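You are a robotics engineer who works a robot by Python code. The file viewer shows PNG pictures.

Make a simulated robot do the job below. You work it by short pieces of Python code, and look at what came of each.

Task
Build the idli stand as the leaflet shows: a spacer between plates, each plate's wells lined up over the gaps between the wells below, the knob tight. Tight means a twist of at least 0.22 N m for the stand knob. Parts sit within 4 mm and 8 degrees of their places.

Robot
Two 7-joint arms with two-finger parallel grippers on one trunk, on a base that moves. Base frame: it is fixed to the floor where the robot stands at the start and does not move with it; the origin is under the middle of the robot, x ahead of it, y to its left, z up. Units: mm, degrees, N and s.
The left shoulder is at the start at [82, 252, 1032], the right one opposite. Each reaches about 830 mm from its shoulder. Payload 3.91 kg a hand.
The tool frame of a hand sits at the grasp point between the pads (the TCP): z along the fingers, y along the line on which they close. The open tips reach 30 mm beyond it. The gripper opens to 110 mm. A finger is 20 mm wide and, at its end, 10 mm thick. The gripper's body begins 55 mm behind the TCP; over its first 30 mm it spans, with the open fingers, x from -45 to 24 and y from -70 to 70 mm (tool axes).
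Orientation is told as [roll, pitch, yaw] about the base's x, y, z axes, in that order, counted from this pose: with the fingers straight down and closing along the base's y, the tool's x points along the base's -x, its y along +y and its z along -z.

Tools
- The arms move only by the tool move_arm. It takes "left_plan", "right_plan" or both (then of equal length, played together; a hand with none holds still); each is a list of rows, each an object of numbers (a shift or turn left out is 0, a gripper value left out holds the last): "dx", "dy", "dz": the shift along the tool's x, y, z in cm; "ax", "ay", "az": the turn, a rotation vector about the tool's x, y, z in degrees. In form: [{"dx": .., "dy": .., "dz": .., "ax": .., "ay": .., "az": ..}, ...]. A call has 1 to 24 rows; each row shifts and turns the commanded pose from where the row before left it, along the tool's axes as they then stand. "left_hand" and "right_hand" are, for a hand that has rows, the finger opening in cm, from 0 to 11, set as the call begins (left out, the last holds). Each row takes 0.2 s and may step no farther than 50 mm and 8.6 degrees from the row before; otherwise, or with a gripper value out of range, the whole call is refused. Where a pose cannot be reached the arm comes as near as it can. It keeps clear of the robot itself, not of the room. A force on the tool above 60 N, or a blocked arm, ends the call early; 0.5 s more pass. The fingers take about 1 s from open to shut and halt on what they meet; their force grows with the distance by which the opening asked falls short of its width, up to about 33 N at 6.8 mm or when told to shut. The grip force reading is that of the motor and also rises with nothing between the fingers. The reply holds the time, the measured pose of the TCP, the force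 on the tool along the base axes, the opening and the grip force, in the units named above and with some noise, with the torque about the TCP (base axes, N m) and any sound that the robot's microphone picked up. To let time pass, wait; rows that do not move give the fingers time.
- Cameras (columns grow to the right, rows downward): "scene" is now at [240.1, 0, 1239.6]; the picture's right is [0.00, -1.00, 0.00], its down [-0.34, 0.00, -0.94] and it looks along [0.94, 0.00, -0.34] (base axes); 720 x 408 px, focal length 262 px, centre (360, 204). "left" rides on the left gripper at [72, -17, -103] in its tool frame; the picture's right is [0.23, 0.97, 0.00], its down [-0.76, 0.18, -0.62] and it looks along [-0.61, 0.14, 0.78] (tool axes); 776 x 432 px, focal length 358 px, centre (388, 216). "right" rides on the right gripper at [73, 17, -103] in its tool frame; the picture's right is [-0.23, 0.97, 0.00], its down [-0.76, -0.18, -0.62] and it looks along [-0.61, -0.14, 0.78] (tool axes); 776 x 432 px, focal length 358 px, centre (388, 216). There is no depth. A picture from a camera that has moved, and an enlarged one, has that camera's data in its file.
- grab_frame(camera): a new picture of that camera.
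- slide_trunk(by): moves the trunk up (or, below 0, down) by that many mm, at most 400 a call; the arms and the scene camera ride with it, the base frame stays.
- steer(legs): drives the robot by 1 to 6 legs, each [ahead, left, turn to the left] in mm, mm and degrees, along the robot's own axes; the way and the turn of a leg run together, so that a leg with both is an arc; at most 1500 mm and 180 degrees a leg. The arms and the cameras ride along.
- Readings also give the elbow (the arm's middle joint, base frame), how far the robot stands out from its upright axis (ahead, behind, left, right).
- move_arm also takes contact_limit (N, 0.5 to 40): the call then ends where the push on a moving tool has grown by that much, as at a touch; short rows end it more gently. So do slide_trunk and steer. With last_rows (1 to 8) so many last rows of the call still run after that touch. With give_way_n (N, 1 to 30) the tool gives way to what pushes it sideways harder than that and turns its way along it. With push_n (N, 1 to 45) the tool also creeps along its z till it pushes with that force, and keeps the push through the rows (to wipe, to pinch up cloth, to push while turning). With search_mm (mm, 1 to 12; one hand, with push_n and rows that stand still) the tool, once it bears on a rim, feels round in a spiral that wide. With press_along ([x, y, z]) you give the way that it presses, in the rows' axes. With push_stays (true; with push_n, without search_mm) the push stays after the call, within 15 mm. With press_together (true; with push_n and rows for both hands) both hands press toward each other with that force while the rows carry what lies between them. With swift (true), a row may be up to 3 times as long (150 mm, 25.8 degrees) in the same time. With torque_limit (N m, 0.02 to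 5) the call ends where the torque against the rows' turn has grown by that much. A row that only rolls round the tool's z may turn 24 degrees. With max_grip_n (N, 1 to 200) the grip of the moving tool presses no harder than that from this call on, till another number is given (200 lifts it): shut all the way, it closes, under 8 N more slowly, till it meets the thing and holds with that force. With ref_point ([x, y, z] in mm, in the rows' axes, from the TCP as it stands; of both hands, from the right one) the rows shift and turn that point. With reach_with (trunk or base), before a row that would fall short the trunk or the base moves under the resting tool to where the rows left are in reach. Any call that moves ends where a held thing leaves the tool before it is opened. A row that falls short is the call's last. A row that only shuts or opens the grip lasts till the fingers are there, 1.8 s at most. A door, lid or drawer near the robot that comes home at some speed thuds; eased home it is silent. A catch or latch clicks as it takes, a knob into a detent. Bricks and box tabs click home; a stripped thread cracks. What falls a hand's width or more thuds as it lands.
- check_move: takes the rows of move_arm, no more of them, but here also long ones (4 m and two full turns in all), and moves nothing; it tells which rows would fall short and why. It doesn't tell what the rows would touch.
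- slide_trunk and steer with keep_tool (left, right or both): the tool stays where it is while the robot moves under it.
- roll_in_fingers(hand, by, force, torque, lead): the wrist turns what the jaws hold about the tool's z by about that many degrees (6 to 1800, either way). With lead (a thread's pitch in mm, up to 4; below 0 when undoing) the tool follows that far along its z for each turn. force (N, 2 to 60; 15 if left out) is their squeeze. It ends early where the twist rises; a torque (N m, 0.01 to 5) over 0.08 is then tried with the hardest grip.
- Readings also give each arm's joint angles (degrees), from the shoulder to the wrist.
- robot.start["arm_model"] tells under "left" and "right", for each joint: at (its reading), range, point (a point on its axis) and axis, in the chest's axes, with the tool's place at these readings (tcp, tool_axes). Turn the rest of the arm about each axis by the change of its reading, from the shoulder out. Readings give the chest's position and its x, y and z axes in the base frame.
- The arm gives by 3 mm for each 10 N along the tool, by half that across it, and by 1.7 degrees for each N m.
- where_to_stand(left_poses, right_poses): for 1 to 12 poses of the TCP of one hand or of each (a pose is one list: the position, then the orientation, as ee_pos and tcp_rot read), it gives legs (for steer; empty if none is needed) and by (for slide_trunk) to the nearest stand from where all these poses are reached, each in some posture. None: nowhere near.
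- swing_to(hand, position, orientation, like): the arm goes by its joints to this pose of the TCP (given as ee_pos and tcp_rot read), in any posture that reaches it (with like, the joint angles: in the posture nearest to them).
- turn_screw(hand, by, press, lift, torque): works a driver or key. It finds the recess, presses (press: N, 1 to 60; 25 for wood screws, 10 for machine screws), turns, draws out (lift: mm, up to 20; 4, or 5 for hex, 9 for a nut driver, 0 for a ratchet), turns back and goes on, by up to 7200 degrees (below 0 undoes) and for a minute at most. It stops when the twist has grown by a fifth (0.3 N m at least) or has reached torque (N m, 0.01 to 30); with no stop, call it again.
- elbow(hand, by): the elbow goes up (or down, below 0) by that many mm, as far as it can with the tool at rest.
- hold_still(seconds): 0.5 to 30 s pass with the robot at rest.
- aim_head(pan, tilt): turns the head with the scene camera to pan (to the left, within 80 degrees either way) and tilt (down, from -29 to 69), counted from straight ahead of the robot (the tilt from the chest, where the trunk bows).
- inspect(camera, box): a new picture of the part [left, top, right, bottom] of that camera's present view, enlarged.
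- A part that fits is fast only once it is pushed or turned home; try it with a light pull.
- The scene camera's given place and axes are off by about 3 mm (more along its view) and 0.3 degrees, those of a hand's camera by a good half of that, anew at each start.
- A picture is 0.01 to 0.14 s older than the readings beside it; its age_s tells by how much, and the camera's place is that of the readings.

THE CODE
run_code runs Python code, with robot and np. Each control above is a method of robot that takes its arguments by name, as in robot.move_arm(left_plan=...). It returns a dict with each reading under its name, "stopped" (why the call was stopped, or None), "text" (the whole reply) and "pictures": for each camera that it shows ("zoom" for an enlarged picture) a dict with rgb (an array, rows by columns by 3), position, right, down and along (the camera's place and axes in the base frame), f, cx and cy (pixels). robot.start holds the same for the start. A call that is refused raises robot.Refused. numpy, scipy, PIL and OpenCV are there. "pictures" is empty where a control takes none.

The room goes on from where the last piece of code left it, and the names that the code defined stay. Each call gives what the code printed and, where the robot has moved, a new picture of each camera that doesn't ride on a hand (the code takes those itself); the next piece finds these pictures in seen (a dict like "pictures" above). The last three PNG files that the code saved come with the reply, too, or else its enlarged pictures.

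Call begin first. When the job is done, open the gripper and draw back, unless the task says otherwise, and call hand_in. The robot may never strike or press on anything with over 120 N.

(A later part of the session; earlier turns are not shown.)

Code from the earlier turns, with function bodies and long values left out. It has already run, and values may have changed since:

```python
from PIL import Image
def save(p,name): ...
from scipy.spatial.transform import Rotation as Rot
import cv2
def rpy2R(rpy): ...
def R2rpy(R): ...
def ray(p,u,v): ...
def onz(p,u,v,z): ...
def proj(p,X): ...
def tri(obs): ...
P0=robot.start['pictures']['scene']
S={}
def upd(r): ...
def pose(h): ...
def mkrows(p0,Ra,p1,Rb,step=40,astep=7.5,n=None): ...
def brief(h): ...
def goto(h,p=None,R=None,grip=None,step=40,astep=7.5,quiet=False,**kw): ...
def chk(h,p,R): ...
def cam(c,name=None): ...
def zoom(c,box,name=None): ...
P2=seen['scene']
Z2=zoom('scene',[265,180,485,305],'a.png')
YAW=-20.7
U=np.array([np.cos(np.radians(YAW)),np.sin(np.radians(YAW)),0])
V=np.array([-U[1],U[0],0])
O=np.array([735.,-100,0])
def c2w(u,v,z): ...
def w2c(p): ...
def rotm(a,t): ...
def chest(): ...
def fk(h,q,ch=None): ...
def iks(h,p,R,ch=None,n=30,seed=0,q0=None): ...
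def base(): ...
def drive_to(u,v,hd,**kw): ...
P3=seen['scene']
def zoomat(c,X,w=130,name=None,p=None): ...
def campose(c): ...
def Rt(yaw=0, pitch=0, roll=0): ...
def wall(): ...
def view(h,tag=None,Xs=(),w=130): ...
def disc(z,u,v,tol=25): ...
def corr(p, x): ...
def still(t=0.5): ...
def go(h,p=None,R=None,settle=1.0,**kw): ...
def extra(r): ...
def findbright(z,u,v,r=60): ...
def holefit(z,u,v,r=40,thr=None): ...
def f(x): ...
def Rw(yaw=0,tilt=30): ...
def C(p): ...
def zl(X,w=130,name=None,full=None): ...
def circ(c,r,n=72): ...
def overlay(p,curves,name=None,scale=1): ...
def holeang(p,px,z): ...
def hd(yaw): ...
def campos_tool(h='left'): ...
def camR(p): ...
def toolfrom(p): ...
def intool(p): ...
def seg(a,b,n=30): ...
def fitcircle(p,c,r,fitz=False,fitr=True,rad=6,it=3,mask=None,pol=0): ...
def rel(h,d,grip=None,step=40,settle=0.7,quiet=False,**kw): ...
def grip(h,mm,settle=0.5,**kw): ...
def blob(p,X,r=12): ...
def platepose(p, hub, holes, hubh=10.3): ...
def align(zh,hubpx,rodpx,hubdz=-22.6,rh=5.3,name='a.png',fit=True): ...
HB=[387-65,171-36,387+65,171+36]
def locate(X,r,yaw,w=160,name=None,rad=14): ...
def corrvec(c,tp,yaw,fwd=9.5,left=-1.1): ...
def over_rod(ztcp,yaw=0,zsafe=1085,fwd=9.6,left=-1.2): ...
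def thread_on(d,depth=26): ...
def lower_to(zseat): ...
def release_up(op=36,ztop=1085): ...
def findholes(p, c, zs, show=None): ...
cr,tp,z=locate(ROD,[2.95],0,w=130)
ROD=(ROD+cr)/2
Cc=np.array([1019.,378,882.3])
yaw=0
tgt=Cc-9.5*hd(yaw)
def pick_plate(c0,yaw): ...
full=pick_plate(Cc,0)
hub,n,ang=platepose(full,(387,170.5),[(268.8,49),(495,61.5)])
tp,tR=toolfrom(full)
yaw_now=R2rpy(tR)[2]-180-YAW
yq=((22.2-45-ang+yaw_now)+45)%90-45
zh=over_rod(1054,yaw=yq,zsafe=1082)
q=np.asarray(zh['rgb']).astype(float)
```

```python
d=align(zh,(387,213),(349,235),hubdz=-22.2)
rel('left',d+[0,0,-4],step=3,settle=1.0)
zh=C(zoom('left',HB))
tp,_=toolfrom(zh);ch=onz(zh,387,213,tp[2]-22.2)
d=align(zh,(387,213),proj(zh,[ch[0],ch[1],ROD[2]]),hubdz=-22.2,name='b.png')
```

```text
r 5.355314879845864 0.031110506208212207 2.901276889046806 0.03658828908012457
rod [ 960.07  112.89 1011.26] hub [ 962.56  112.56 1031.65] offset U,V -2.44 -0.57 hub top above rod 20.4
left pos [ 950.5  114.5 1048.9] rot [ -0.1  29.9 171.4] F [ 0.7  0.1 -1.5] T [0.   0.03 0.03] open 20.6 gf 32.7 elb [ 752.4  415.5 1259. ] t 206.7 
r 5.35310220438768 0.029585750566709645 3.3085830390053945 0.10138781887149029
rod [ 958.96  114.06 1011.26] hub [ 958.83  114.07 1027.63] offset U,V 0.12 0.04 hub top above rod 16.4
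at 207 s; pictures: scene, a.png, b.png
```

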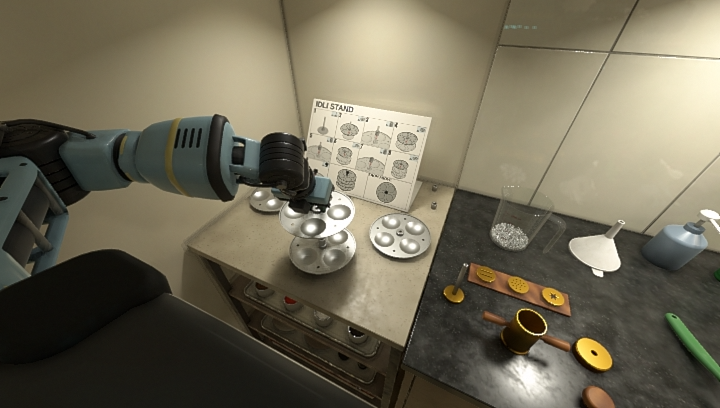

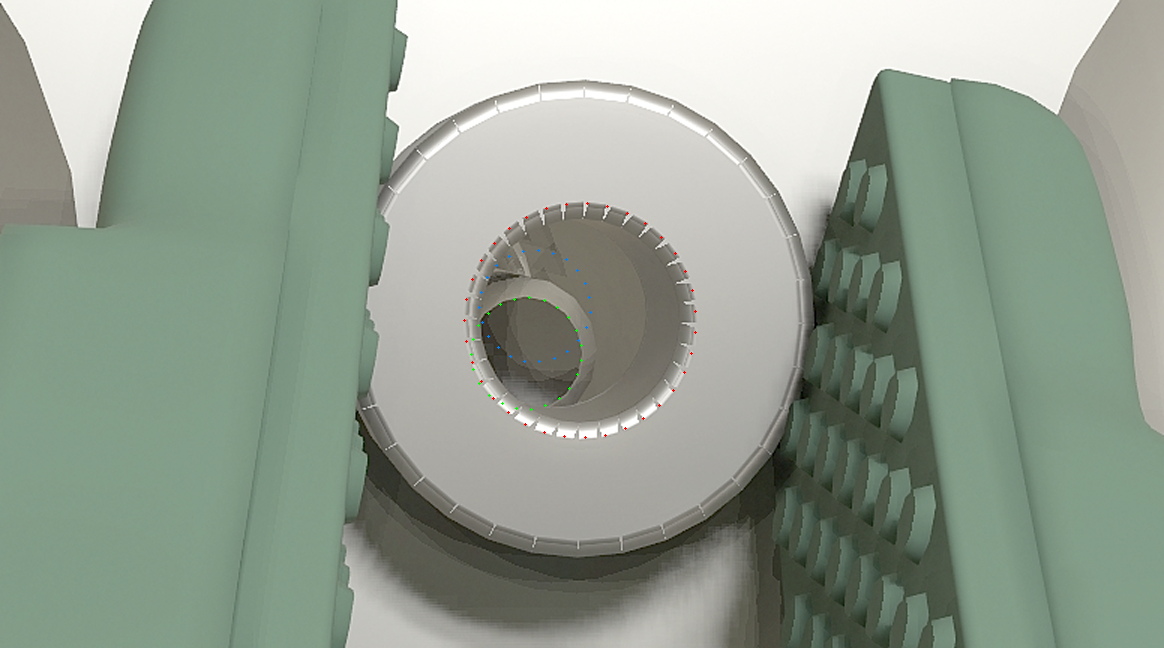

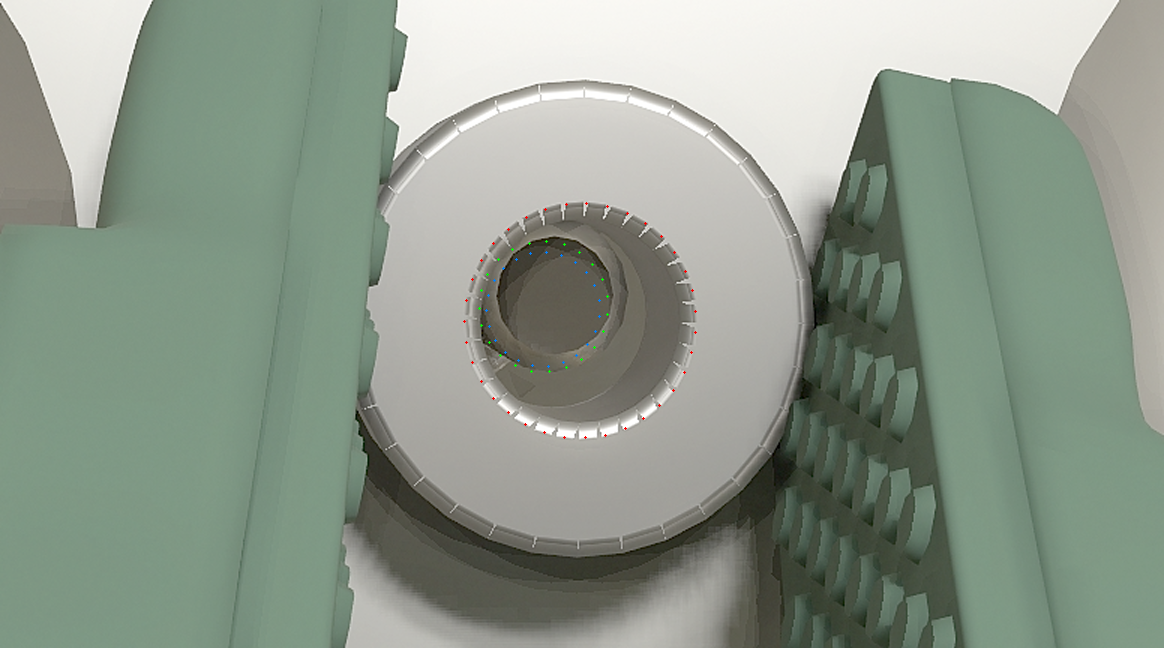

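```python
d=align(zh,(387,213.5),(369.5,197),hubdz=-22.2,fit=False,name='b.png')
r=thread_on(d,22)
if pose('left')[0][2]<1038:
    ok=lower_to(954.5);print(ok)
cam('left','a.png');zoom('scene',[260,180,400,290],'c.png')
```

```text
rod [ 959.56  113.55 1011.26] hub [ 958.88  114.09 1027.63] offset U,V 0.83 -0.27 hub top above rod 16.4
left pos [ 950.8  114.5 1024.4] rot [ -0.1  29.9 171.4] F [-0.9  0.6 -1.7] T [0.01 0.02 0.03] open 20.6 gf 32.9 elb [ 752.1  409.5 1249.4] t 211.2 
left pos [950.3 114.  978.9] rot [ -0.1  29.9 171.4] F [-1.5  0.  -0.9] T [ 0.    0.04 -0.03] open 20.6 gf 33.4 elb [ 756.   405.2 1229.6] t 214.8 
left pos [952.5 114.4 963.7] rot [ -0.1  29.9 171.4] F [-0.2  0.1 -0.6] T [ 0.   -0.02  0.01] open 20.6 gf 32.7 elb [ 758.3  403.8 1220.4] t 216.8 
  >> stopped in row 13 (left hand): the force on the tool changed by as much as was asked; the commanded pose now lies on the row's line, as far along as the tool got
  at stop: pos [950.3, 113.6, 954.2] F [0.2, -0.2, 0.7]
left pos [951.2 113.6 955.1] rot [ -0.1  29.9 171.4] F [-1.2  0.  -0.3] T [-0.01  0.02 -0.02] open 20.6 gf 33.2 elb [ 761.2  400.3 1221.8] t 220.8 STOP:stopped in row 13 (left hand): the force on the tool changed by as much as was asked; the commanded pose now lies on the row's line, as far along as the tool got
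True
at 221 s; pictures: scene, b.png, a.png, c.png
```

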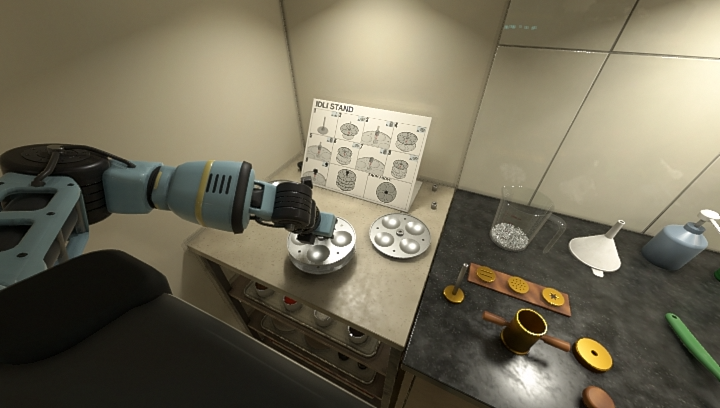

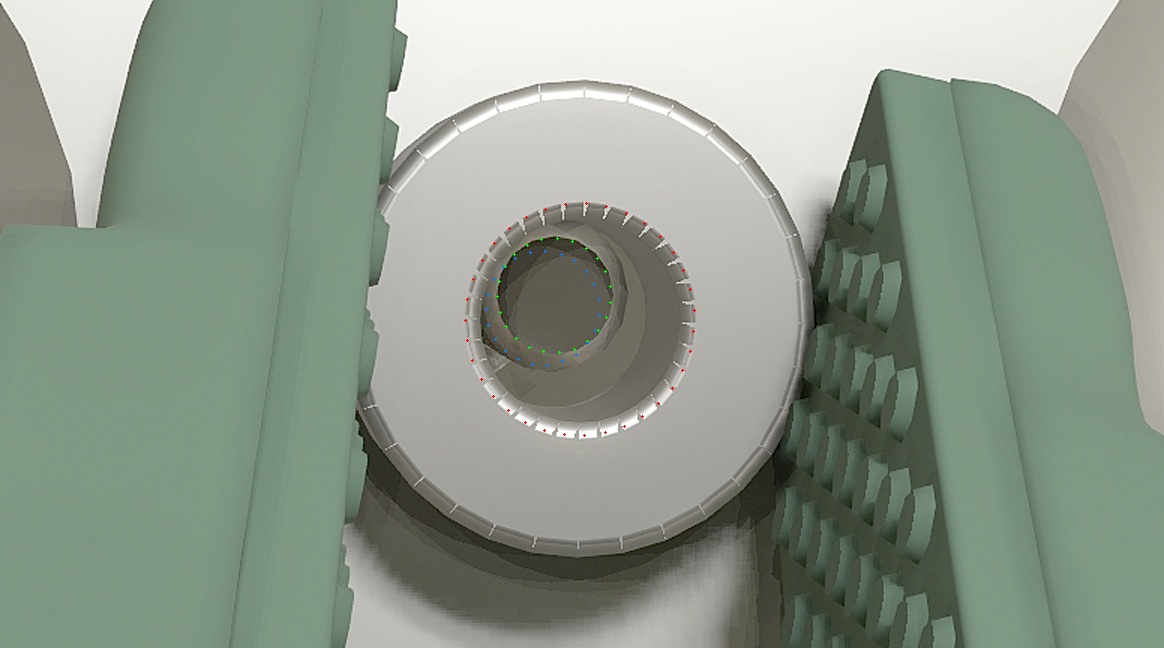

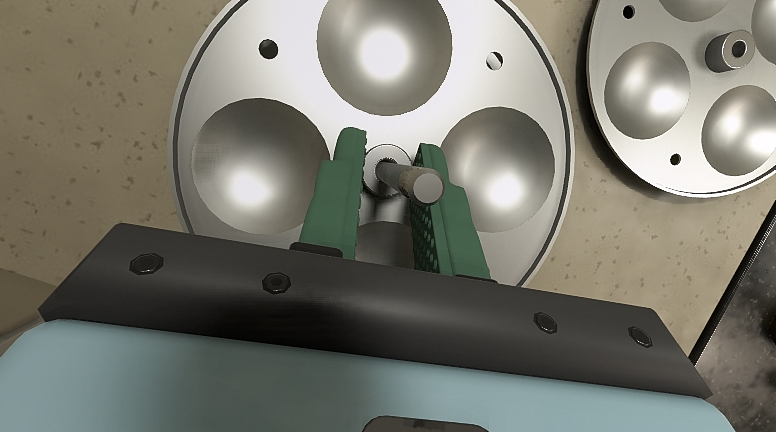

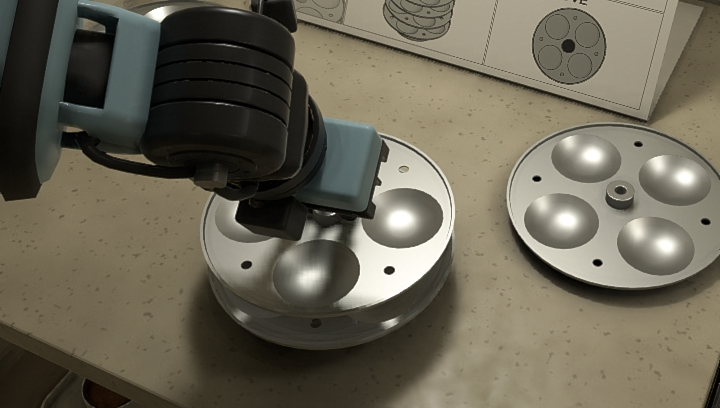

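```python
release_up(38)
full=C(cam('left'))
cr,tp,z=locate(ROD,[2.95],12,w=130);ROD=(ROD+cr)/2
print('plate2 angle',findholes(full,cr,922,'a.png'))
go('left',c2w(230,110,1120),Rw(0,55),step=30);wall()
LS1=C(cam('left','b.png'))
ZS1=zoom('scene',[385,105,565,265],'c.png')
```

```text
left pos [951.2 113.6 955.1] rot [ -0.1  29.9 171.4] F [-0.5  0.8 -0.3] T [-0.03 -0.03  0.03] open 38.2 gf 0.0 elb [ 761.2  400.3 1221.8] t 222.0 
left pos [ 951.7  112.4 1085.3] rot [ -0.1  29.9 171.4] F [-0.9  0.1  0.1] T [ 0.03  0.05 -0.01] open 38.2 gf 0.1 elb [ 748.4  414.3 1266.9] t 225.5 
centre [ 959.89  114.17 1011.26] r 2.96 err 0.02 fwd 9.34 left 0.12 dz -74.6
plate2 angle -22.5
left pos [ 986.7  -77.  1119.7] rot [  0.3  55.  159.4] F [-0.6  0.4  0. ] T [0.03 0.01 0.01] open 38.2 gf 0.0 elb [ 812.3  284.4 1269.7] t 228.9 
  elbow cart [ -64.  387. 1270.] q [ 110.   38. -100.  109. -142.   69.   85.] out [618.0, 280.0, 503.0, 581.0] leftmost v 455
at 229 s; pictures: scene, a.png, b.png, c.png
```

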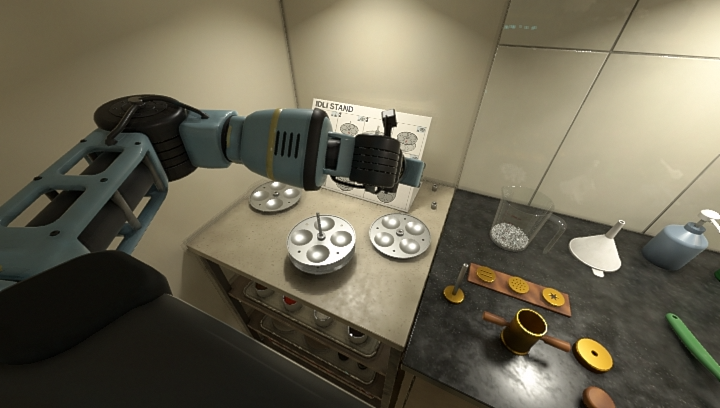

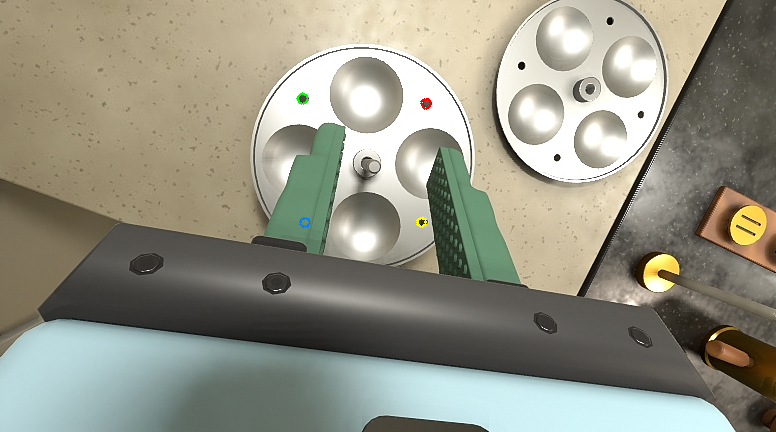

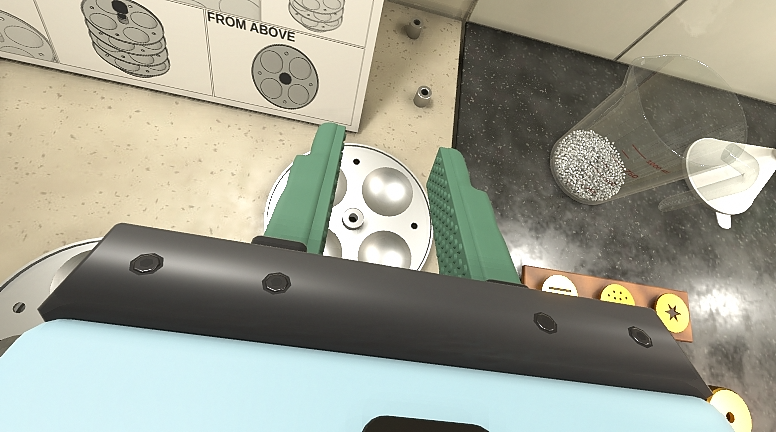

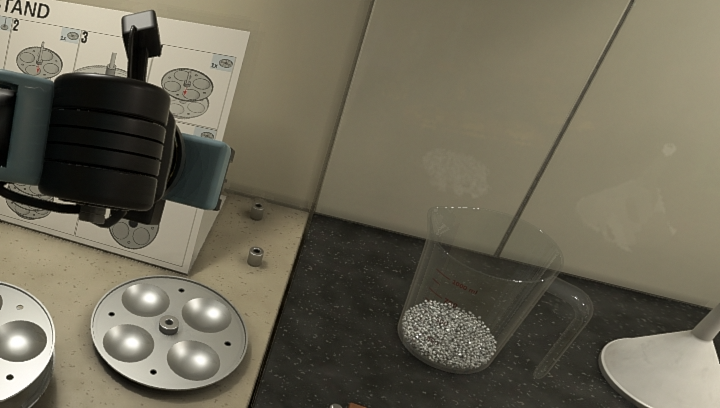

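```python
def pr(n,X): print(n,np.round(X,1),'cart',w2c(X).round(1))
S2=onz(LS1,425,93,880.5);S3=onz(LS1,416,22,880.5);pr('s2',S2);pr('s3',S3)
pr('s2 scene',onz(ZS1,256,251,880.5));pr('s3 scene',onz(ZS1,258,207,880.5))
pr('leaf BR',onz(LS1,359,131,862));pr('leaf bottom',onz(LS1,0,57,862))
pr('back edge',onz(LS1,465,22,860.5));pr('back edge scene',onz(ZS1,308,212,860.5));pr('back edge scene',onz(ZS1,228,194,860.5));pr('counter back',onz(ZS1,313,213,850))
pr('right edge',onz(LS1,456,150,860.5))
pr('B',onz(LS1,353,217,882.3))
X,e=tri([(ZS1,249,32),(P2,451,163),(P0,406,139)]);pr('leaf TR',X);print(e);LTR=X
X,e=tri([(seen['scene'],313,98),(P2,367,153),(P0,313,136)]);pr('leaf TL',X);print(e);LTL=X
X,e=tri([(ZS1,430,210),(LS1,628,64)]);pr('jug spout',X);print(e)
pr('jug base',onz(LS1,588,166,865))
pr('leaf foot back',onz(Z2,591,112,861))
pr('knob',onz(P3,311,176,895))
```

```text
s2 [1175.4 -216.4  880.5] cart [453.1  46.8 880.5]
s3 [1276.9 -231.3  880.5] cart [553.4  68.7 880.5]
s2 scene [1182.3 -218.8  880.5] cart [460.4  47.  880.5]
s3 scene [1280.2 -234.9  880.5] cart [557.7  66.5 880.5]
leaf BR [1145.4 -131.2  862. ] cart [394.9 115.9 862. ]
leaf bottom [1271.8  213.7  862. ] cart [391.3 483.2 862. ]
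back edge [1291.8 -313.7  860.5] cart [596.4  -3.1 860.5]
back edge scene [1301.6 -312.5  860.5] cart [605.1   1.5 860.5]
back edge scene [1338.2 -202.5  860.5] cart [600.5 117.3 860.5]
counter back [1314.3 -324.5  850. ] cart [621.3  -5.2 850. ]
right edge [1106.  -245.1  860.5] cart [398.3  -4.6 860.5]
B [1039.7  -99.7  882.3] cart [284.9 108.  882.3]
leaf TR [1288.3 -180.3 1129.9] cart [ 546.   120.5 1129.9]
[array([-0.1, -3. ]), array([-0.1,  1.3]), array([ 0.1, -0.6])]
leaf TL [1437.9  211.4 1125.3] cart [ 547.4  539.8 1125.3]
[array([0.5, 0.1]), array([0.1, 0.1]), array([-0.5, -0.1])]
jug spout [1112.9 -370.8 1002.2] cart [ 449.2 -119.8 1002.2]
[array([-2. ,  2.5]), array([ 3.2, -3. ])]
jug base [1056.9 -418.7  865. ] cart [ 413.8 -184.3  865. ]
leaf foot back [1338.6 -200.7  861. ] cart [600.2 119.2 861. ]
knob [1359.5  273.6  895. ] cart [452.1 570.2 895. ]
at 229 s; pictures: none, as the robot has not moved
```

```python
def boxpts(x,y,z,n=(3,3,3)):
    return np.array([[a,b,c] for a in np.linspace(*x,n[0]) for b in np.linspace(*y,n[1]) for c in np.linspace(*z,n[2])])
def handpts(w,h='left'):
    s=-1 if h=='left' else 1
    fing=np.vstack([boxpts((-10,10),(sg*w/2,sg*(w/2+11)),(10,30),(2,2,3)) for sg in(1,-1)]+[boxpts((-10,10),(sg*w/2,sg*(w/2+19)),(-55,10),(2,2,8)) for sg in(1,-1)])
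    body=np.vstack([boxpts((-45,24),(-70,70),(-85,-55),(6,11,3)),boxpts((-45,30),(-66,66),(-115,-85),(6,11,3)),boxpts((-80,-45),(-30,30),(-125,-70),(3,5,4)),boxpts((50,105),(s*17-25,s*17+25),(-140,-90),(4,4,4))])
    return fing,body
def dbox(P,c,R,hs):
    q=np.abs((P-c)@R)-hs;return np.linalg.norm(np.maximum(q,0),axis=1)+np.minimum(q.max(1),0)
def dcyl(P,c,r,z0,z1):
    a=np.hypot(P[:,0]-c[0],P[:,1]-c[1])-r;b=np.abs(P[:,2]-(z0+z1)/2)-(z1-z0)/2
    return np.hypot(np.maximum(a,0),np.maximum(b,0))+np.minimum(np.maximum(a,b),0)
LEAF=dict(v0=117,v1=541)
def room(Pw):
    P=np.c_[(Pw-O)@U,(Pw-O)@V,Pw[:,2]]
    e=np.array([153,0,266.]);L=np.linalg.norm(e);e/=L;Rl=np.c_[e,[0,1,0],np.cross(e,[0,1,0])]
    rc=w2c(ROD)
    D={'leaf':dbox(P,np.array([469.5,(LEAF['v0']+LEAF['v1'])/2,995]),Rl,np.array([L/2,(LEAF['v1']-LEAF['v0'])/2,4])),
       'back':615-P[:,0],'leftwall':652-P[:,1],'jug':np.minimum(dcyl(P,(414,-184),68,850,1005),dcyl(P,(440,-130),20,970,1005)),
       'plunger':dcyl(P,(165,-70),25,850,1000),'press':dcyl(P,(120,-200),90,850,980),
       'rod':dcyl(P,rc,6,860,1040),'stack':dcyl(P,rc,90,860,1000),
       'table':dbox(P,np.array([290,-500,430.]),np.eye(3),np.array([320,1160,430.5]))}
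    return D
def clear(h,p,R,el=None,sh=None,w=34):
    fing,body=handpts(w,h);out={}
    def add(tag,P,r,skip=()):
        for k,d in room(P).items():
            if k not in skip: out[tag+'-'+k]=d.min()-r
    add('fing',p+fing@R.T,0,('table',));add('body',p+body@R.T,0)
    wr=p-190*R[:,2];add('neck',np.linspace(p-115*R[:,2],wr,5),42);add('wrist',wr[None],58)
    if el is not None:
        add('fore',np.linspace(wr,el,12)[1:],60);add('elb',el[None],80)
    return sorted([(round(v,1),k) for k,v in out.items()])[:4]
for nm,X in(('s2',c2w(456,47,880.5)),('s3',c2w(555,68,880.5))):
  for tilt in (30,40,50):
    for yaw in (0,15,25,35,45):
        R=Rw(yaw,tilt);t=np.radians(tilt)
        p=X-(30*np.sin(t)-10*np.cos(t)+3.3)*hd(yaw);p[2]=860.5+4+30*np.cos(t)+10*np.sin(t)
        print(nm,tilt,yaw,w2c(p-190*R[:,2]).round(),[(float(a),b) for a,b in clear('left',p,R)[:3]])
```

```text
s2 30 0 [ 351.   47. 1060.] [(2.0, 'body-leaf'), (34.0, 'fing-leaf'), (54.2, 'neck-leaf')]
s2 30 15 [ 355.   20. 1060.] [(18.4, 'body-leaf'), (38.5, 'fing-leaf'), (55.6, 'body-table')]
s2 30 25 [ 361.    3. 1060.] [(19.4, 'body-leaf'), (40.9, 'fing-leaf'), (55.6, 'body-table')]
s2 30 35 [ 370.  -13. 1060.] [(23.5, 'body-leaf'), (43.0, 'fing-leaf'), (48.3, 'body-jug')]
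s2 30 45 [ 382.  -27. 1060.] [(30.4, 'body-leaf'), (36.7, 'body-jug'), (44.7, 'fing-leaf')]
s2 40 0 [ 319.   47. 1039.] [(13.6, 'body-leaf'), (34.0, 'fing-leaf'), (35.6, 'body-table')]
s2 40 15 [ 324.   12. 1039.] [(30.3, 'body-leaf'), (35.6, 'body-table'), (39.7, 'fing-leaf')]
s2 40 25 [ 332.  -11. 1039.] [(35.6, 'body-table'), (41.8, 'body-leaf'), (42.4, 'fing-leaf')]
s2 40 35 [ 344.  -32. 1039.] [(35.6, 'body-table'), (40.3, 'body-jug'), (44.3, 'fing-leaf')]
s2 40 45 [ 359.  -50. 1039.] [(26.3, 'wrist-jug'), (29.1, 'body-jug'), (35.6, 'body-table')]
s2 50 0 [ 291.   47. 1014.] [(14.7, 'body-table'), (23.2, 'body-leaf'), (34.0, 'fing-leaf')]
s2 50 15 [ 296.    4. 1014.] [(14.7, 'body-table'), (40.2, 'body-leaf'), (40.7, 'fing-leaf')]
s2 50 25 [ 306.  -23. 1014.] [(14.7, 'body-table'), (43.5, 'fing-leaf'), (52.2, 'body-leaf')]
s2 50 35 [ 321.  -48. 1014.] [(14.7, 'body-table'), (35.6, 'body-jug'), (39.5, 'wrist-jug')]
s2 50 45 [ 339.  -70. 1014.] [(11.0, 'wrist-jug'), (14.7, 'body-table'), (19.9, 'body-jug')]
s3 30 0 [ 450.   68. 1060.] [(-3.2, 'body-leaf'), (7.0, 'neck-leaf'), (8.5, 'wrist-leaf')]
s3 30 15 [ 454.   41. 1060.] [(2.6, 'body-leaf'), (22.9, 'body-back'), (25.8, 'neck-leaf')]
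s3 30 25 [ 460.   24. 1060.] [(9.0, 'body-leaf'), (23.7, 'body-back'), (35.5, 'fing-back')]
s3 30 35 [ 469.    8. 1060.] [(18.6, 'body-leaf'), (25.7, 'body-back'), (32.5, 'fing-back')]
s3 30 45 [ 481.   -6. 1060.] [(18.2, 'body-leaf'), (22.1, 'body-back'), (30.3, 'fing-back')]
s3 40 0 [ 418.   68. 1039.] [(-2.4, 'body-leaf'), (7.0, 'neck-leaf'), (21.7, 'wrist-leaf')]
s3 40 15 [ 423.   33. 1039.] [(2.3, 'body-leaf'), (30.0, 'neck-leaf'), (35.6, 'body-table')]
s3 40 25 [ 431.   10. 1039.] [(13.7, 'body-leaf'), (35.6, 'body-table'), (37.3, 'fing-back')]
s3 40 35 [ 443.  -11. 1039.] [(22.9, 'body-leaf'), (34.1, 'fing-back'), (35.6, 'body-table')]
s3 40 45 [ 458.  -29. 1039.] [(28.3, 'body-leaf'), (31.6, 'wrist-jug'), (31.7, 'fing-back')]
s3 50 0 [ 390.   68. 1014.] [(-3.4, 'body-leaf'), (7.0, 'neck-leaf'), (14.7, 'body-table')]
s3 50 15 [ 395.   25. 1014.] [(5.2, 'body-leaf'), (14.7, 'body-table'), (34.9, 'neck-leaf')]
s3 50 25 [ 405.   -2. 1014.] [(14.7, 'body-table'), (15.8, 'body-leaf'), (39.5, 'fing-back')]
s3 50 35 [ 420.  -27. 1014.] [(14.7, 'body-table'), (27.6, 'wrist-jug'), (28.7, 'body-leaf')]
s3 50 45 [ 438.  -49. 1014.] [(3.7, 'wrist-jug'), (14.7, 'body-table'), (19.7, 'neck-jug')]
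at 229 s; pictures: none, as the robot has not moved
```

```python
go('left',c2w(150,170,1150),Rw(15,30),step=35,settle=0)
r=drive_to(-295,-130,YAW-40,contact_limit=15)
r=upd(robot.aim_head(pan=55,tilt=35));extra(r)
brief('left');brief('right');print(w2c(fk('left',S['left_joint angles'])[2][1]))
```

```text
left pos [ 934.4    7.  1151.3] rot [ -0.3  30.1 174.3] F [ 0.   0.4 -0.4] T [0.01 0.03 0.  ] open 38.2 gf 0.1 elb [ 797.6  319.9 1304.6] t 230.8 
[[0, 0, -40.5], [99.5816946527441, -22.866592477183463, 0]]
None [ 408.8 -118.   -61.4] [-298.78 -132.14    0.  ] [541.0, 280.0, 529.0, 581.0]
left pos [ 845.9 -464.4 1150.9] rot [ -0.3  30.2 133.2] F [ 0.2 -0.4  0.2] T [0.01 0.01 0.02] open 38.2 gf 0.1 elb [ 946.4 -138.2 1305.6] t 241.2 
right pos [ 341.1 -578.8 1280.1] rot [  0.   -0.2 -61.2] F [0.7 0.5 0. ] T [0.01 0.01 0.03] open 110.0 gf 0.0 elb [  67.4 -551.3 1331.3] t 241.2 
[-118.25   43.66 1241.21]
at 241 s; pictures: scene
```

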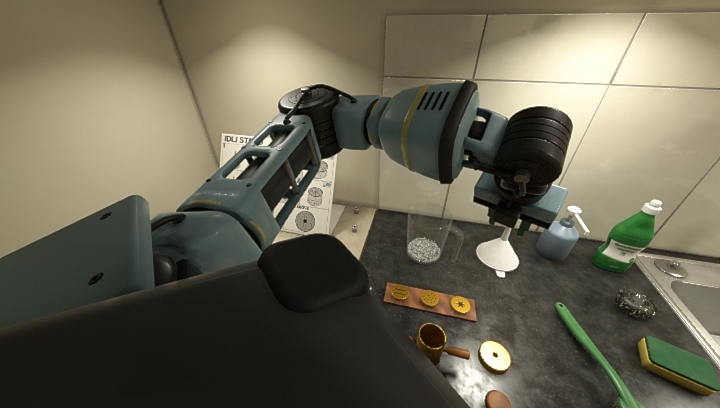

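```python
def now_clear(w=34):
    p,R=pose('left');c=clear('left',p,R,np.array(S['left_elbow']),w=w);print('  clear',[(float(a),b) for a,b in c],'q',np.array(S['left_joint angles']).round())
def path_clear(p1,R1,w=34,n=10):
    p0,Ra=pose('left');rv=Rot.from_matrix(Ra.T@R1).as_rotvec();m=[]
    for s in np.linspace(0,1,n+1): m.append(clear('left',p0+(p1-p0)*s,Ra@Rot.from_rotvec(rv*s).as_matrix(),w=w)[0])
    m=min(m);print('  path min',float(m[0]),m[1]);return m[0]
yaw=35;S2=c2w(456,47,880.5);S3=c2w(555,68,880.5)
p1=c2w(330,-10,1130)
path_clear(p1,Rw(yaw,30));r=chk('left',p1,Rw(yaw,30))
if 'every row' in r['text']:
    go('left',p1,Rw(yaw,30),step=30,settle=0.5);now_clear()
    t=S2-9.5*hd(yaw);t[2]=990
    p2=np.r_[t[:2],1060]
    path_clear(p2,Rw(yaw,30));r=chk('left',p2,Rw(yaw,30))
cam('left','a.png')
```

```text
path min 111.4 fing-jug
every row is in reach
left pos [1038.5 -225.2 1131.1] rot [   0.    29.9 -165.9] F [0.1 0.  0.1] T [0.01 0.01 0.01] open 38.2 gf 0.1 elb [ 966.8   57.7 1260.1] t 244.4 
  clear [(137.8, 'fing-jug'), (145.8, 'elb-rod'), (157.2, 'body-plunger'), (162.7, 'body-jug')] q [ 114.   79.  -94.  116. -113.  106.  108.]
  path min 51.4 fing-leaf
every row is in reach
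at 244 s; pictures: scene, a.png
```

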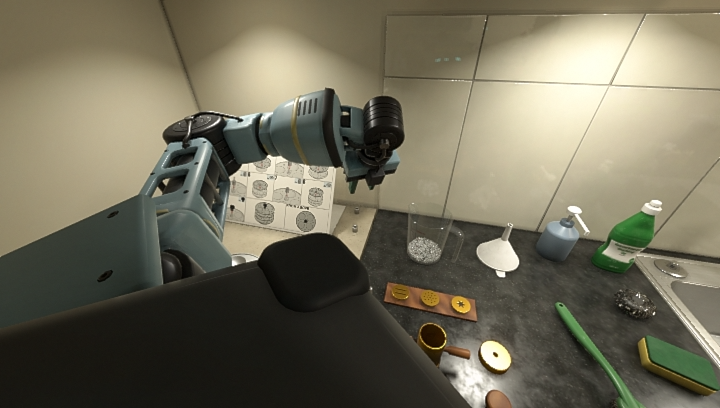

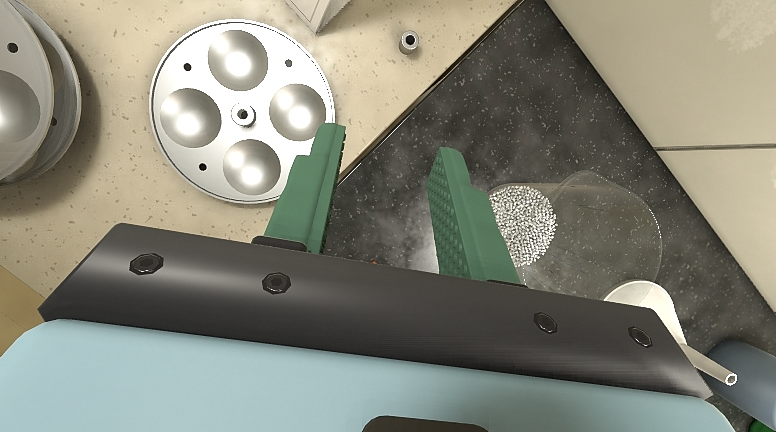

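```python
L_=C(cam('left'));pr('s2',onz(L_,410,40,880.5));pr('leaf BR',onz(L_,319,32,862));pr('B',onz(L_,242,114,882.3))
S2=onz(L_,410,40,880.5)
t=S2-9.5*hd(yaw)
go('left',np.r_[t[:2],1040],Rw(yaw,30),step=25,settle=0.5,grip=34);now_clear()
path_clear(np.r_[t[:2],896],Rw(yaw,30))
go('left',np.r_[t[:2],965],Rw(yaw,30),step=10,contact_limit=5);now_clear()
L_=C(cam('left','a.png'));zoom('scene',[270,120,450,280],'c.png')
```

```text
s2 [1178.8 -217.7  880.5] cart [456.7  46.8 880.5]
leaf BR [1148.4 -131.9  862. ] cart [398.  116.2 862. ]
B [1040.2 -100.7  882.3] cart [285.7 107.2 882.3]
left pos [1169.9 -220.3 1040.1] rot [   0.1   30.  -165.3] F [ 0.  -0.7  0.4] T [-0.03  0.04  0.01] open 33.8 gf 0.0 elb [ 970.1   41.8 1244.9] t 246.8 
  clear [(45.4, 'fing-leaf'), (82.2, 'body-jug'), (84.3, 'body-leaf'), (121.5, 'fing-jug')] q [ 108.   77. -104.   90. -119.   83.   93.]
  path min 23.2 body-leaf
left pos [1169.5 -219.3  965.3] rot [   0.2   30.  -165.8] F [-0.2  0.   0.4] T [0.01 0.01 0.  ] open 33.8 gf 0.1 elb [ 972.4   30.  1226.9] t 251.2 
  clear [(38.1, 'fing-leaf'), (51.9, 'body-jug'), (52.3, 'body-leaf'), (96.3, 'neck-jug')] q [  99.   74. -106.   87. -121.   73.   98.]
at 251 s; pictures: scene, a.png, c.png
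```

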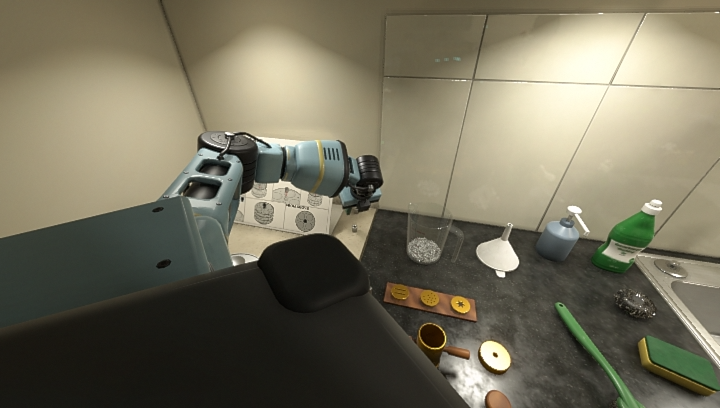

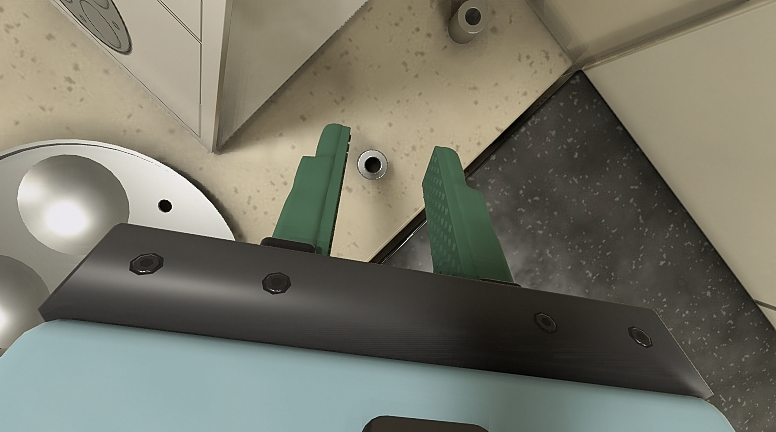

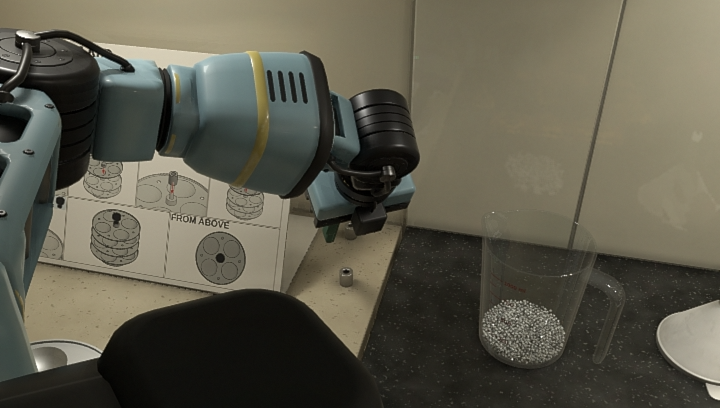

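```python
S3=onz(L_,473,16.5,880.5);pr('s3',S3);pr('back corner',onz(L_,578,68,860.5));pr('leaf foot',onz(L_,367,2,861))
def pick_spacer(c0,yaw):
    c,tp,z=locate(c0,[8.3,4.8],yaw)
    r=rel('left',corrvec(c,tp,yaw)+[0,0,920-pose('left')[0][2]],step=6,contact_limit=4,settle=1.0);now_clear()
    assert not r['stopped']
    c,tp,z=locate(c,[8.3,4.8],yaw)
    v=corrvec(c,tp,yaw);assert np.linalg.norm(v)<4.5
    r=rel('left',v+[0,0,-4],step=3,settle=0,quiet=True,contact_limit=4)
    r=rel('left',[0,0,896.5-(pose('left')[0][2]+tp[2]-4)/2],step=2.5,contact_limit=3,settle=1.0);now_clear()
    assert not r['stopped']
    c,tp,z=locate(c,[8.3,4.8],yaw,name='a.png')
    v=corrvec(c,tp,yaw);assert np.linalg.norm(v)<3
    if np.linalg.norm(v)>1: rel('left',v,step=2,settle=0.5,quiet=True)
    dz=880.5-(tp[2]+pose('left')[0][2])/2
    grip('left',0)
    rel('left',[0,0,30],step=8,settle=1.0,contact_limit=5)
    zh=C(zoom('left',HB,'b.png'));return dz
dzs=pick_spacer(S2,yaw);print(dzs)
```

```text
s3 [1280.3 -230.7  880.5] cart [556.2  70.5 880.5]
back corner [1296.2 -311.4  860.5] cart [599.7   0.6 860.5]
leaf foot [1265.9 -172.5  861. ] cart [522.3 119.8 861. ]
centre [1180.58 -214.93  880.5 ] r 8.27 err 0.05 fwd 10.35 left 0.32 dz -85.2
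left pos [1171.1 -217.5  918.6] rot [   0.2   30.  -165.8] F [ 0.6  0.5 -0.4] T [ 0.01  0.   -0.02] open 33.8 gf 0.1 elb [ 976.7   15.9 1217.7] t 254.6 
  clear [(30.8, 'body-leaf'), (37.0, 'fing-leaf'), (51.3, 'body-jug'), (78.2, 'wrist-jug')] q [  96.   72. -110.   83. -122.   66.  102.]
centre [1179.56 -213.84  880.5 ] r 8.17 err 0.1 fwd 8.07 left -0.97 dz -37.5
left pos [1169.5 -216.4  898.1] rot [   0.2   30.  -165.8] F [ 0.1  0.1 -0.2] T [ 0.01  0.01 -0.01] open 33.8 gf 0.1 elb [ 972.6    4.9 1209.8] t 258.2 
  clear [(22.9, 'body-leaf'), (39.4, 'fing-leaf'), (51.9, 'body-jug'), (58.1, 'body-table')] q [  93.   70. -110.   82. -123.   64.  103.]
centre [1179.94 -213.31  880.5 ] r 8.25 err 0.06 fwd 9.34 left -1.58 dz -17.3
left pos [1169.3 -217.9  897.9] rot [   0.1   30.  -165.8] F [ 0.1 -0.2  0.1] T [ 0.   -0.04 -0.01] open 16.6 gf 33.1 elb [ 972.6    4.9 1209.8] t 259.5 
left pos [1169.3 -216.5  927.2] rot [   0.1   30.  -165.8] F [-1.   0.4 -0.8] T [-0.02 -0.04 -0.01] open 16.6 gf 33.0 elb [ 970.8   20.6 1216.6] t 262.2 
-17.428794635961708
at 262 s; pictures: scene, a.png, b.png
```

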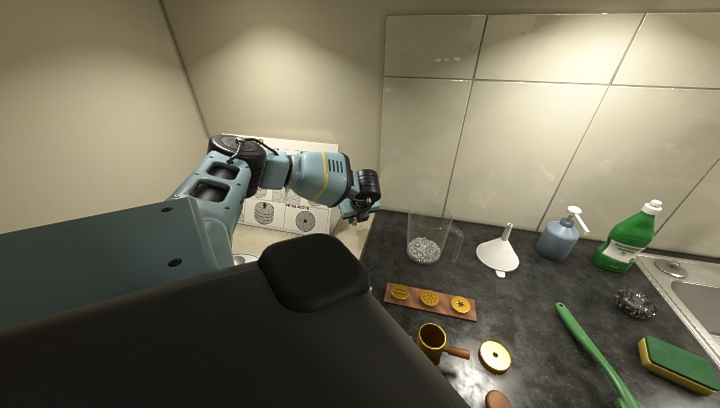

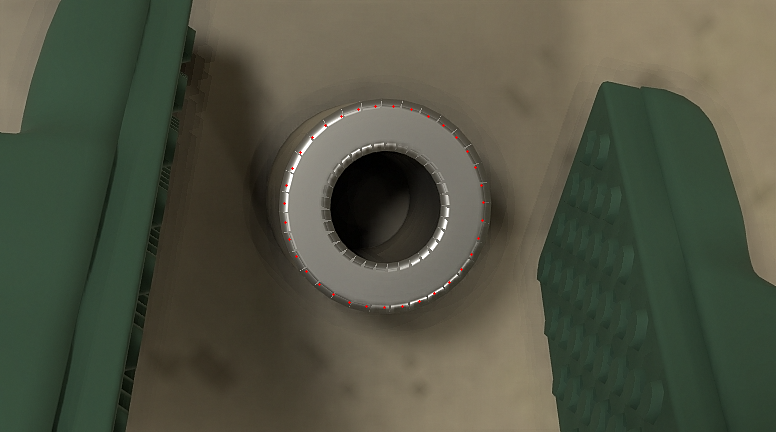

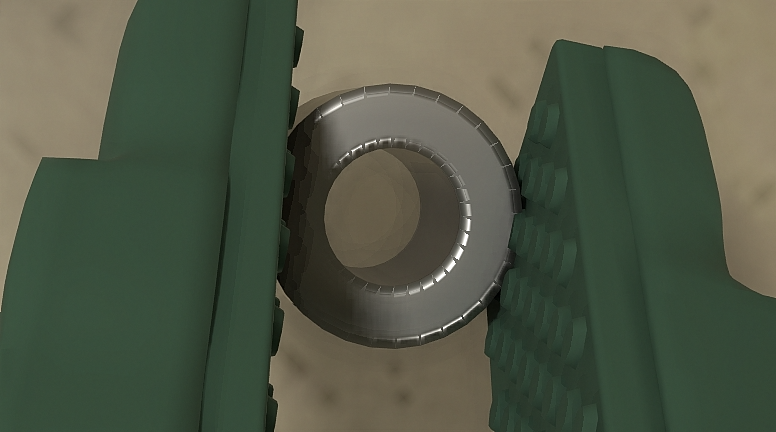

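```python
def robot_rel(x,y,z):
    b=base();a=np.radians(b[2]);return np.array([b[0]+x*np.cos(a)-y*np.sin(a),b[1]+x*np.sin(a)+y*np.cos(a),z])
def leave_corner():
    rel('left',[0,0,1040-pose('left')[0][2]],step=15,settle=0,contact_limit=8);now_clear(17)
    p1=c2w(330,-10,1130);path_clear(p1,Rw(35,30),17)
    go('left',p1,Rw(35,30),step=25,settle=0)
    p1=robot_rel(510,230,1150);path_clear(p1,Rw(-20,30),17)
    go('left',p1,Rw(-20,30),step=30,settle=0)
    drive_to(-358,-55,YAW)
    upd(robot.aim_head(pan=25,tilt=40));wall()
leave_corner()
zh=over_rod(1058,zsafe=1090);wall()
q=np.asarray(zh['rgb']).astype(float);Image.fromarray((255*(q/255)**0.55).astype(np.uint8)).save('b.png')
```

```text
left pos [1170.  -218.  1041.2] rot [   0.1   30.  -165.8] F [ 0.2  0.5 -0.6] T [0.   0.04 0.01] open 16.6 gf 32.8 elb [ 969.5   45.5 1245. ] t 267.2 
  clear [(48.2, 'fing-leaf'), (84.2, 'body-leaf'), (84.6, 'body-jug'), (124.2, 'body-back')] q [ 108.   77. -104.   91. -119.   83.   93.]
  path min 48.2 fing-leaf
left pos [1039.4 -226.8 1127. ] rot [  -0.2   30.3 -166. ] F [-0.5  0.9  0. ] T [-0.01 -0.05 -0.01] open 16.6 gf 32.7 elb [ 964.8   56.9 1257.4] t 269.1 
  path min 112.4 fing-jug
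left pos [ 856.1 -454.9 1153.4] rot [  0.1  29.6 139.6] F [ 0.  -0.3 -0.4] T [-0.01 -0.01  0.  ] open 16.4 gf 32.5 elb [ 945.3 -132.6 1301.2] t 271.5 
[[0, 0, 40.7], [-59.1625074126189, 77.27037848319219, 0]]
None [381.9 -26.3 -20.5] [-356.36  -55.87    0.  ] [536.0, 280.0, 533.0, 580.0]
  elbow cart [ -90.  415. 1303.] q [ 116.   45.  -94.  111. -108.   90.   86.] out [537.0, 280.0, 532.0, 581.0] leftmost v 476
left pos [ 953.4  118.3 1092.4] rot [ -0.3  30.1 159.4] F [1.  0.5 0.6] T [ 0.    0.02 -0.01] open 16.4 gf 33.1 elb [ 731.9  429.  1255.6] t 278.6 
left pos [ 949.4  118.3 1057.7] rot [  0.3  30.3 159.2] F [-0.4 -0.5 -0.7] T [ 0.03 -0.03  0.01] open 16.4 gf 32.9 elb [ 730.1  433.  1244. ] t 281.0 
  elbow cart [-193.  497. 1244.] q [ 106.   69.  -98.  119. -116.   66.   56.] out [512.0, 280.0, 621.0, 581.0] leftmost v 565
at 281 s; pictures: scene, b.png
```

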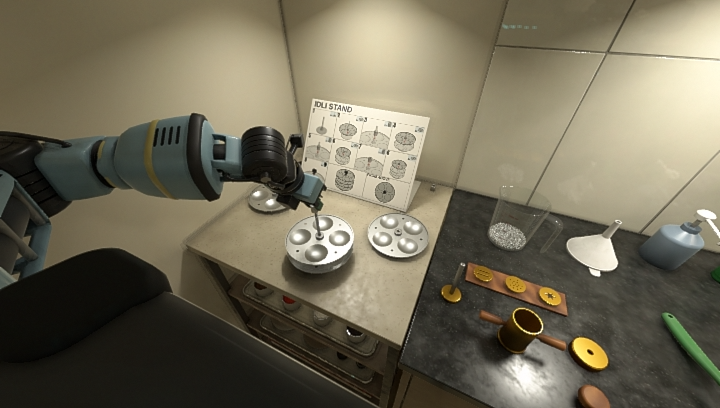

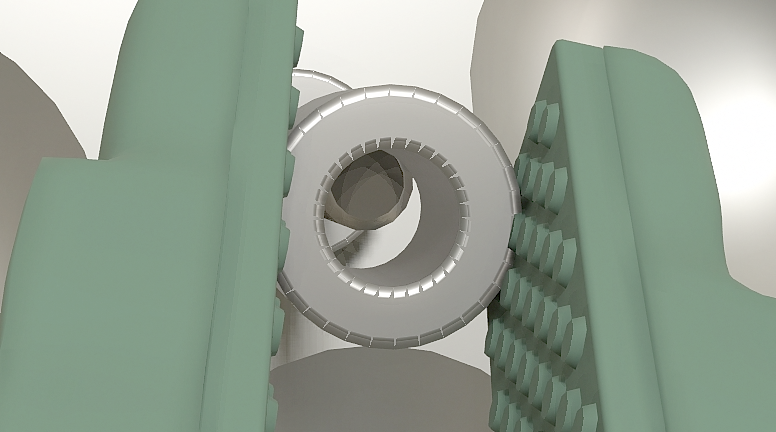

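```python
d=align(zh,(392,217),(367,180),hubdz=dzs)
rel('left',d+[0,0,-5],step=3,settle=1.0)
zh=C(zoom('left',HB))
tp,_=toolfrom(zh);ch=onz(zh,392,217,tp[2]+dzs)
d=align(zh,(392,217),proj(zh,[ch[0],ch[1],ROD[2]]),hubdz=dzs,name='b.png')
```

```text
r 5.273729773957378 0.03970660492928024 2.9211894814651282 0.040239331105443865
rod [ 959.58  114.18 1011.26] hub [ 958.06  116.05 1039.37] offset U,V 2.08 -1.21 hub top above rod 28.1
left pos [ 950.4  115.4 1051.4] rot [  0.3  30.3 159.2] F [-0.5 -0.5 -0.2] T [-0.02 -0.02  0.  ] open 16.4 gf 32.9 elb [ 732.8  429.6 1246.3] t 282.9 
r 5.275026284642651 0.04080334262846863 2.9236560859759355 0.02964757828587805
rod [ 960.77  114.42 1011.26] hub [ 960.8   114.85 1032.94] offset U,V 0.13 -0.42 hub top above rod 21.7
at 283 s; pictures: scene, a.png, b.png
```

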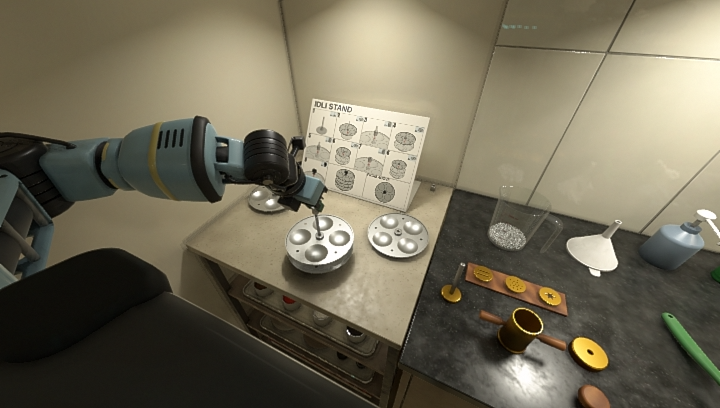

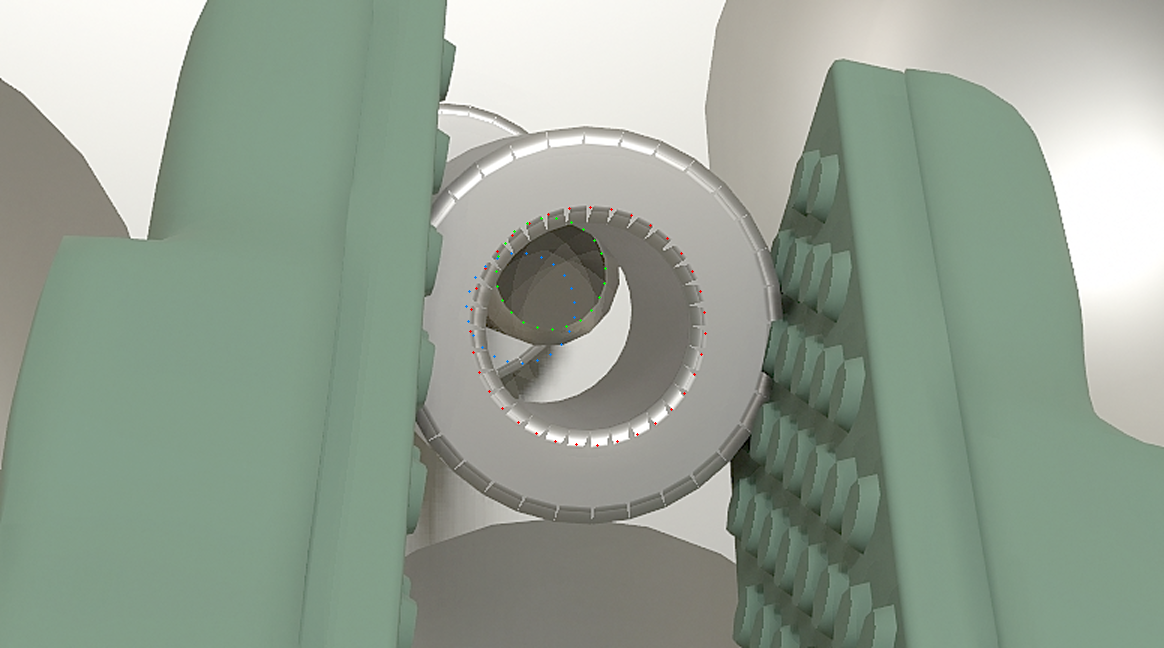

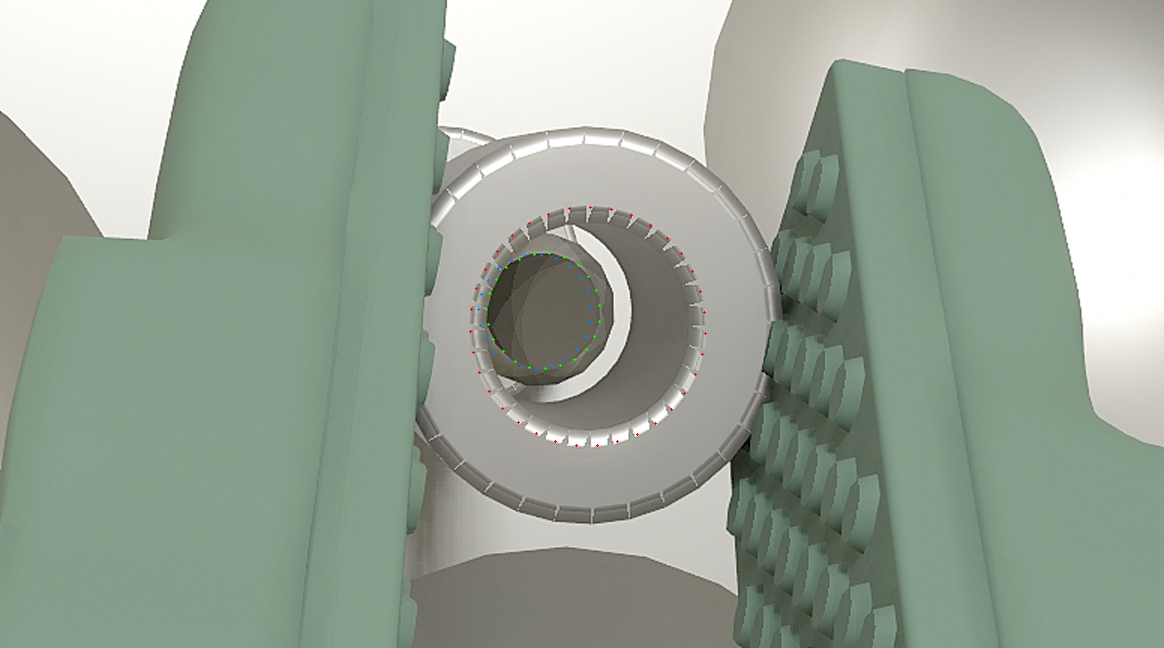

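```python
r=rel('left',d*0.5+[0,0,-24],step=2,contact_limit=4)
if pose('left')[0][2]<1042:
    ok=lower_to(970.5);print(ok)
cam('left','a.png');zoom('scene',[260,180,400,290],'c.png')
```

```text
left pos [ 950.8  115.4 1027.7] rot [  0.3  30.3 159.3] F [ 0.1  0.3 -0.1] T [0.   0.01 0.01] open 16.4 gf 32.9 elb [ 732.4  427.  1236.9] t 286.6 
left pos [951.  115.8 983.1] rot [  0.3  30.3 159.3] F [-0.1 -0.1 -0.7] T [-0.01  0.03  0.01] open 16.4 gf 33.8 elb [ 738.1  421.5 1226. ] t 290.2 
  >> stopped in row 14 (left hand): the force on the tool changed by as much as was asked; the commanded pose now lies on the row's line, as far along as the tool got
  at stop: pos [950.6, 116.7, 971.6] F [0.6, 0.8, 0.0]
left pos [950.7 116.7 971.6] rot [  0.5  29.8 159.4] F [-0.7  1.4 -0.3] T [-0.01 -0.01 -0.02] open 16.4 gf 33.1 elb [ 739.8  420.8 1223.6] t 294.6 STOP:stopped in row 14 (left hand): the force on the tool changed by as much as was asked; the commanded pose now lies on the row's line, as far along as the tool got
True
at 295 s; pictures: scene, a.png, c.png
```

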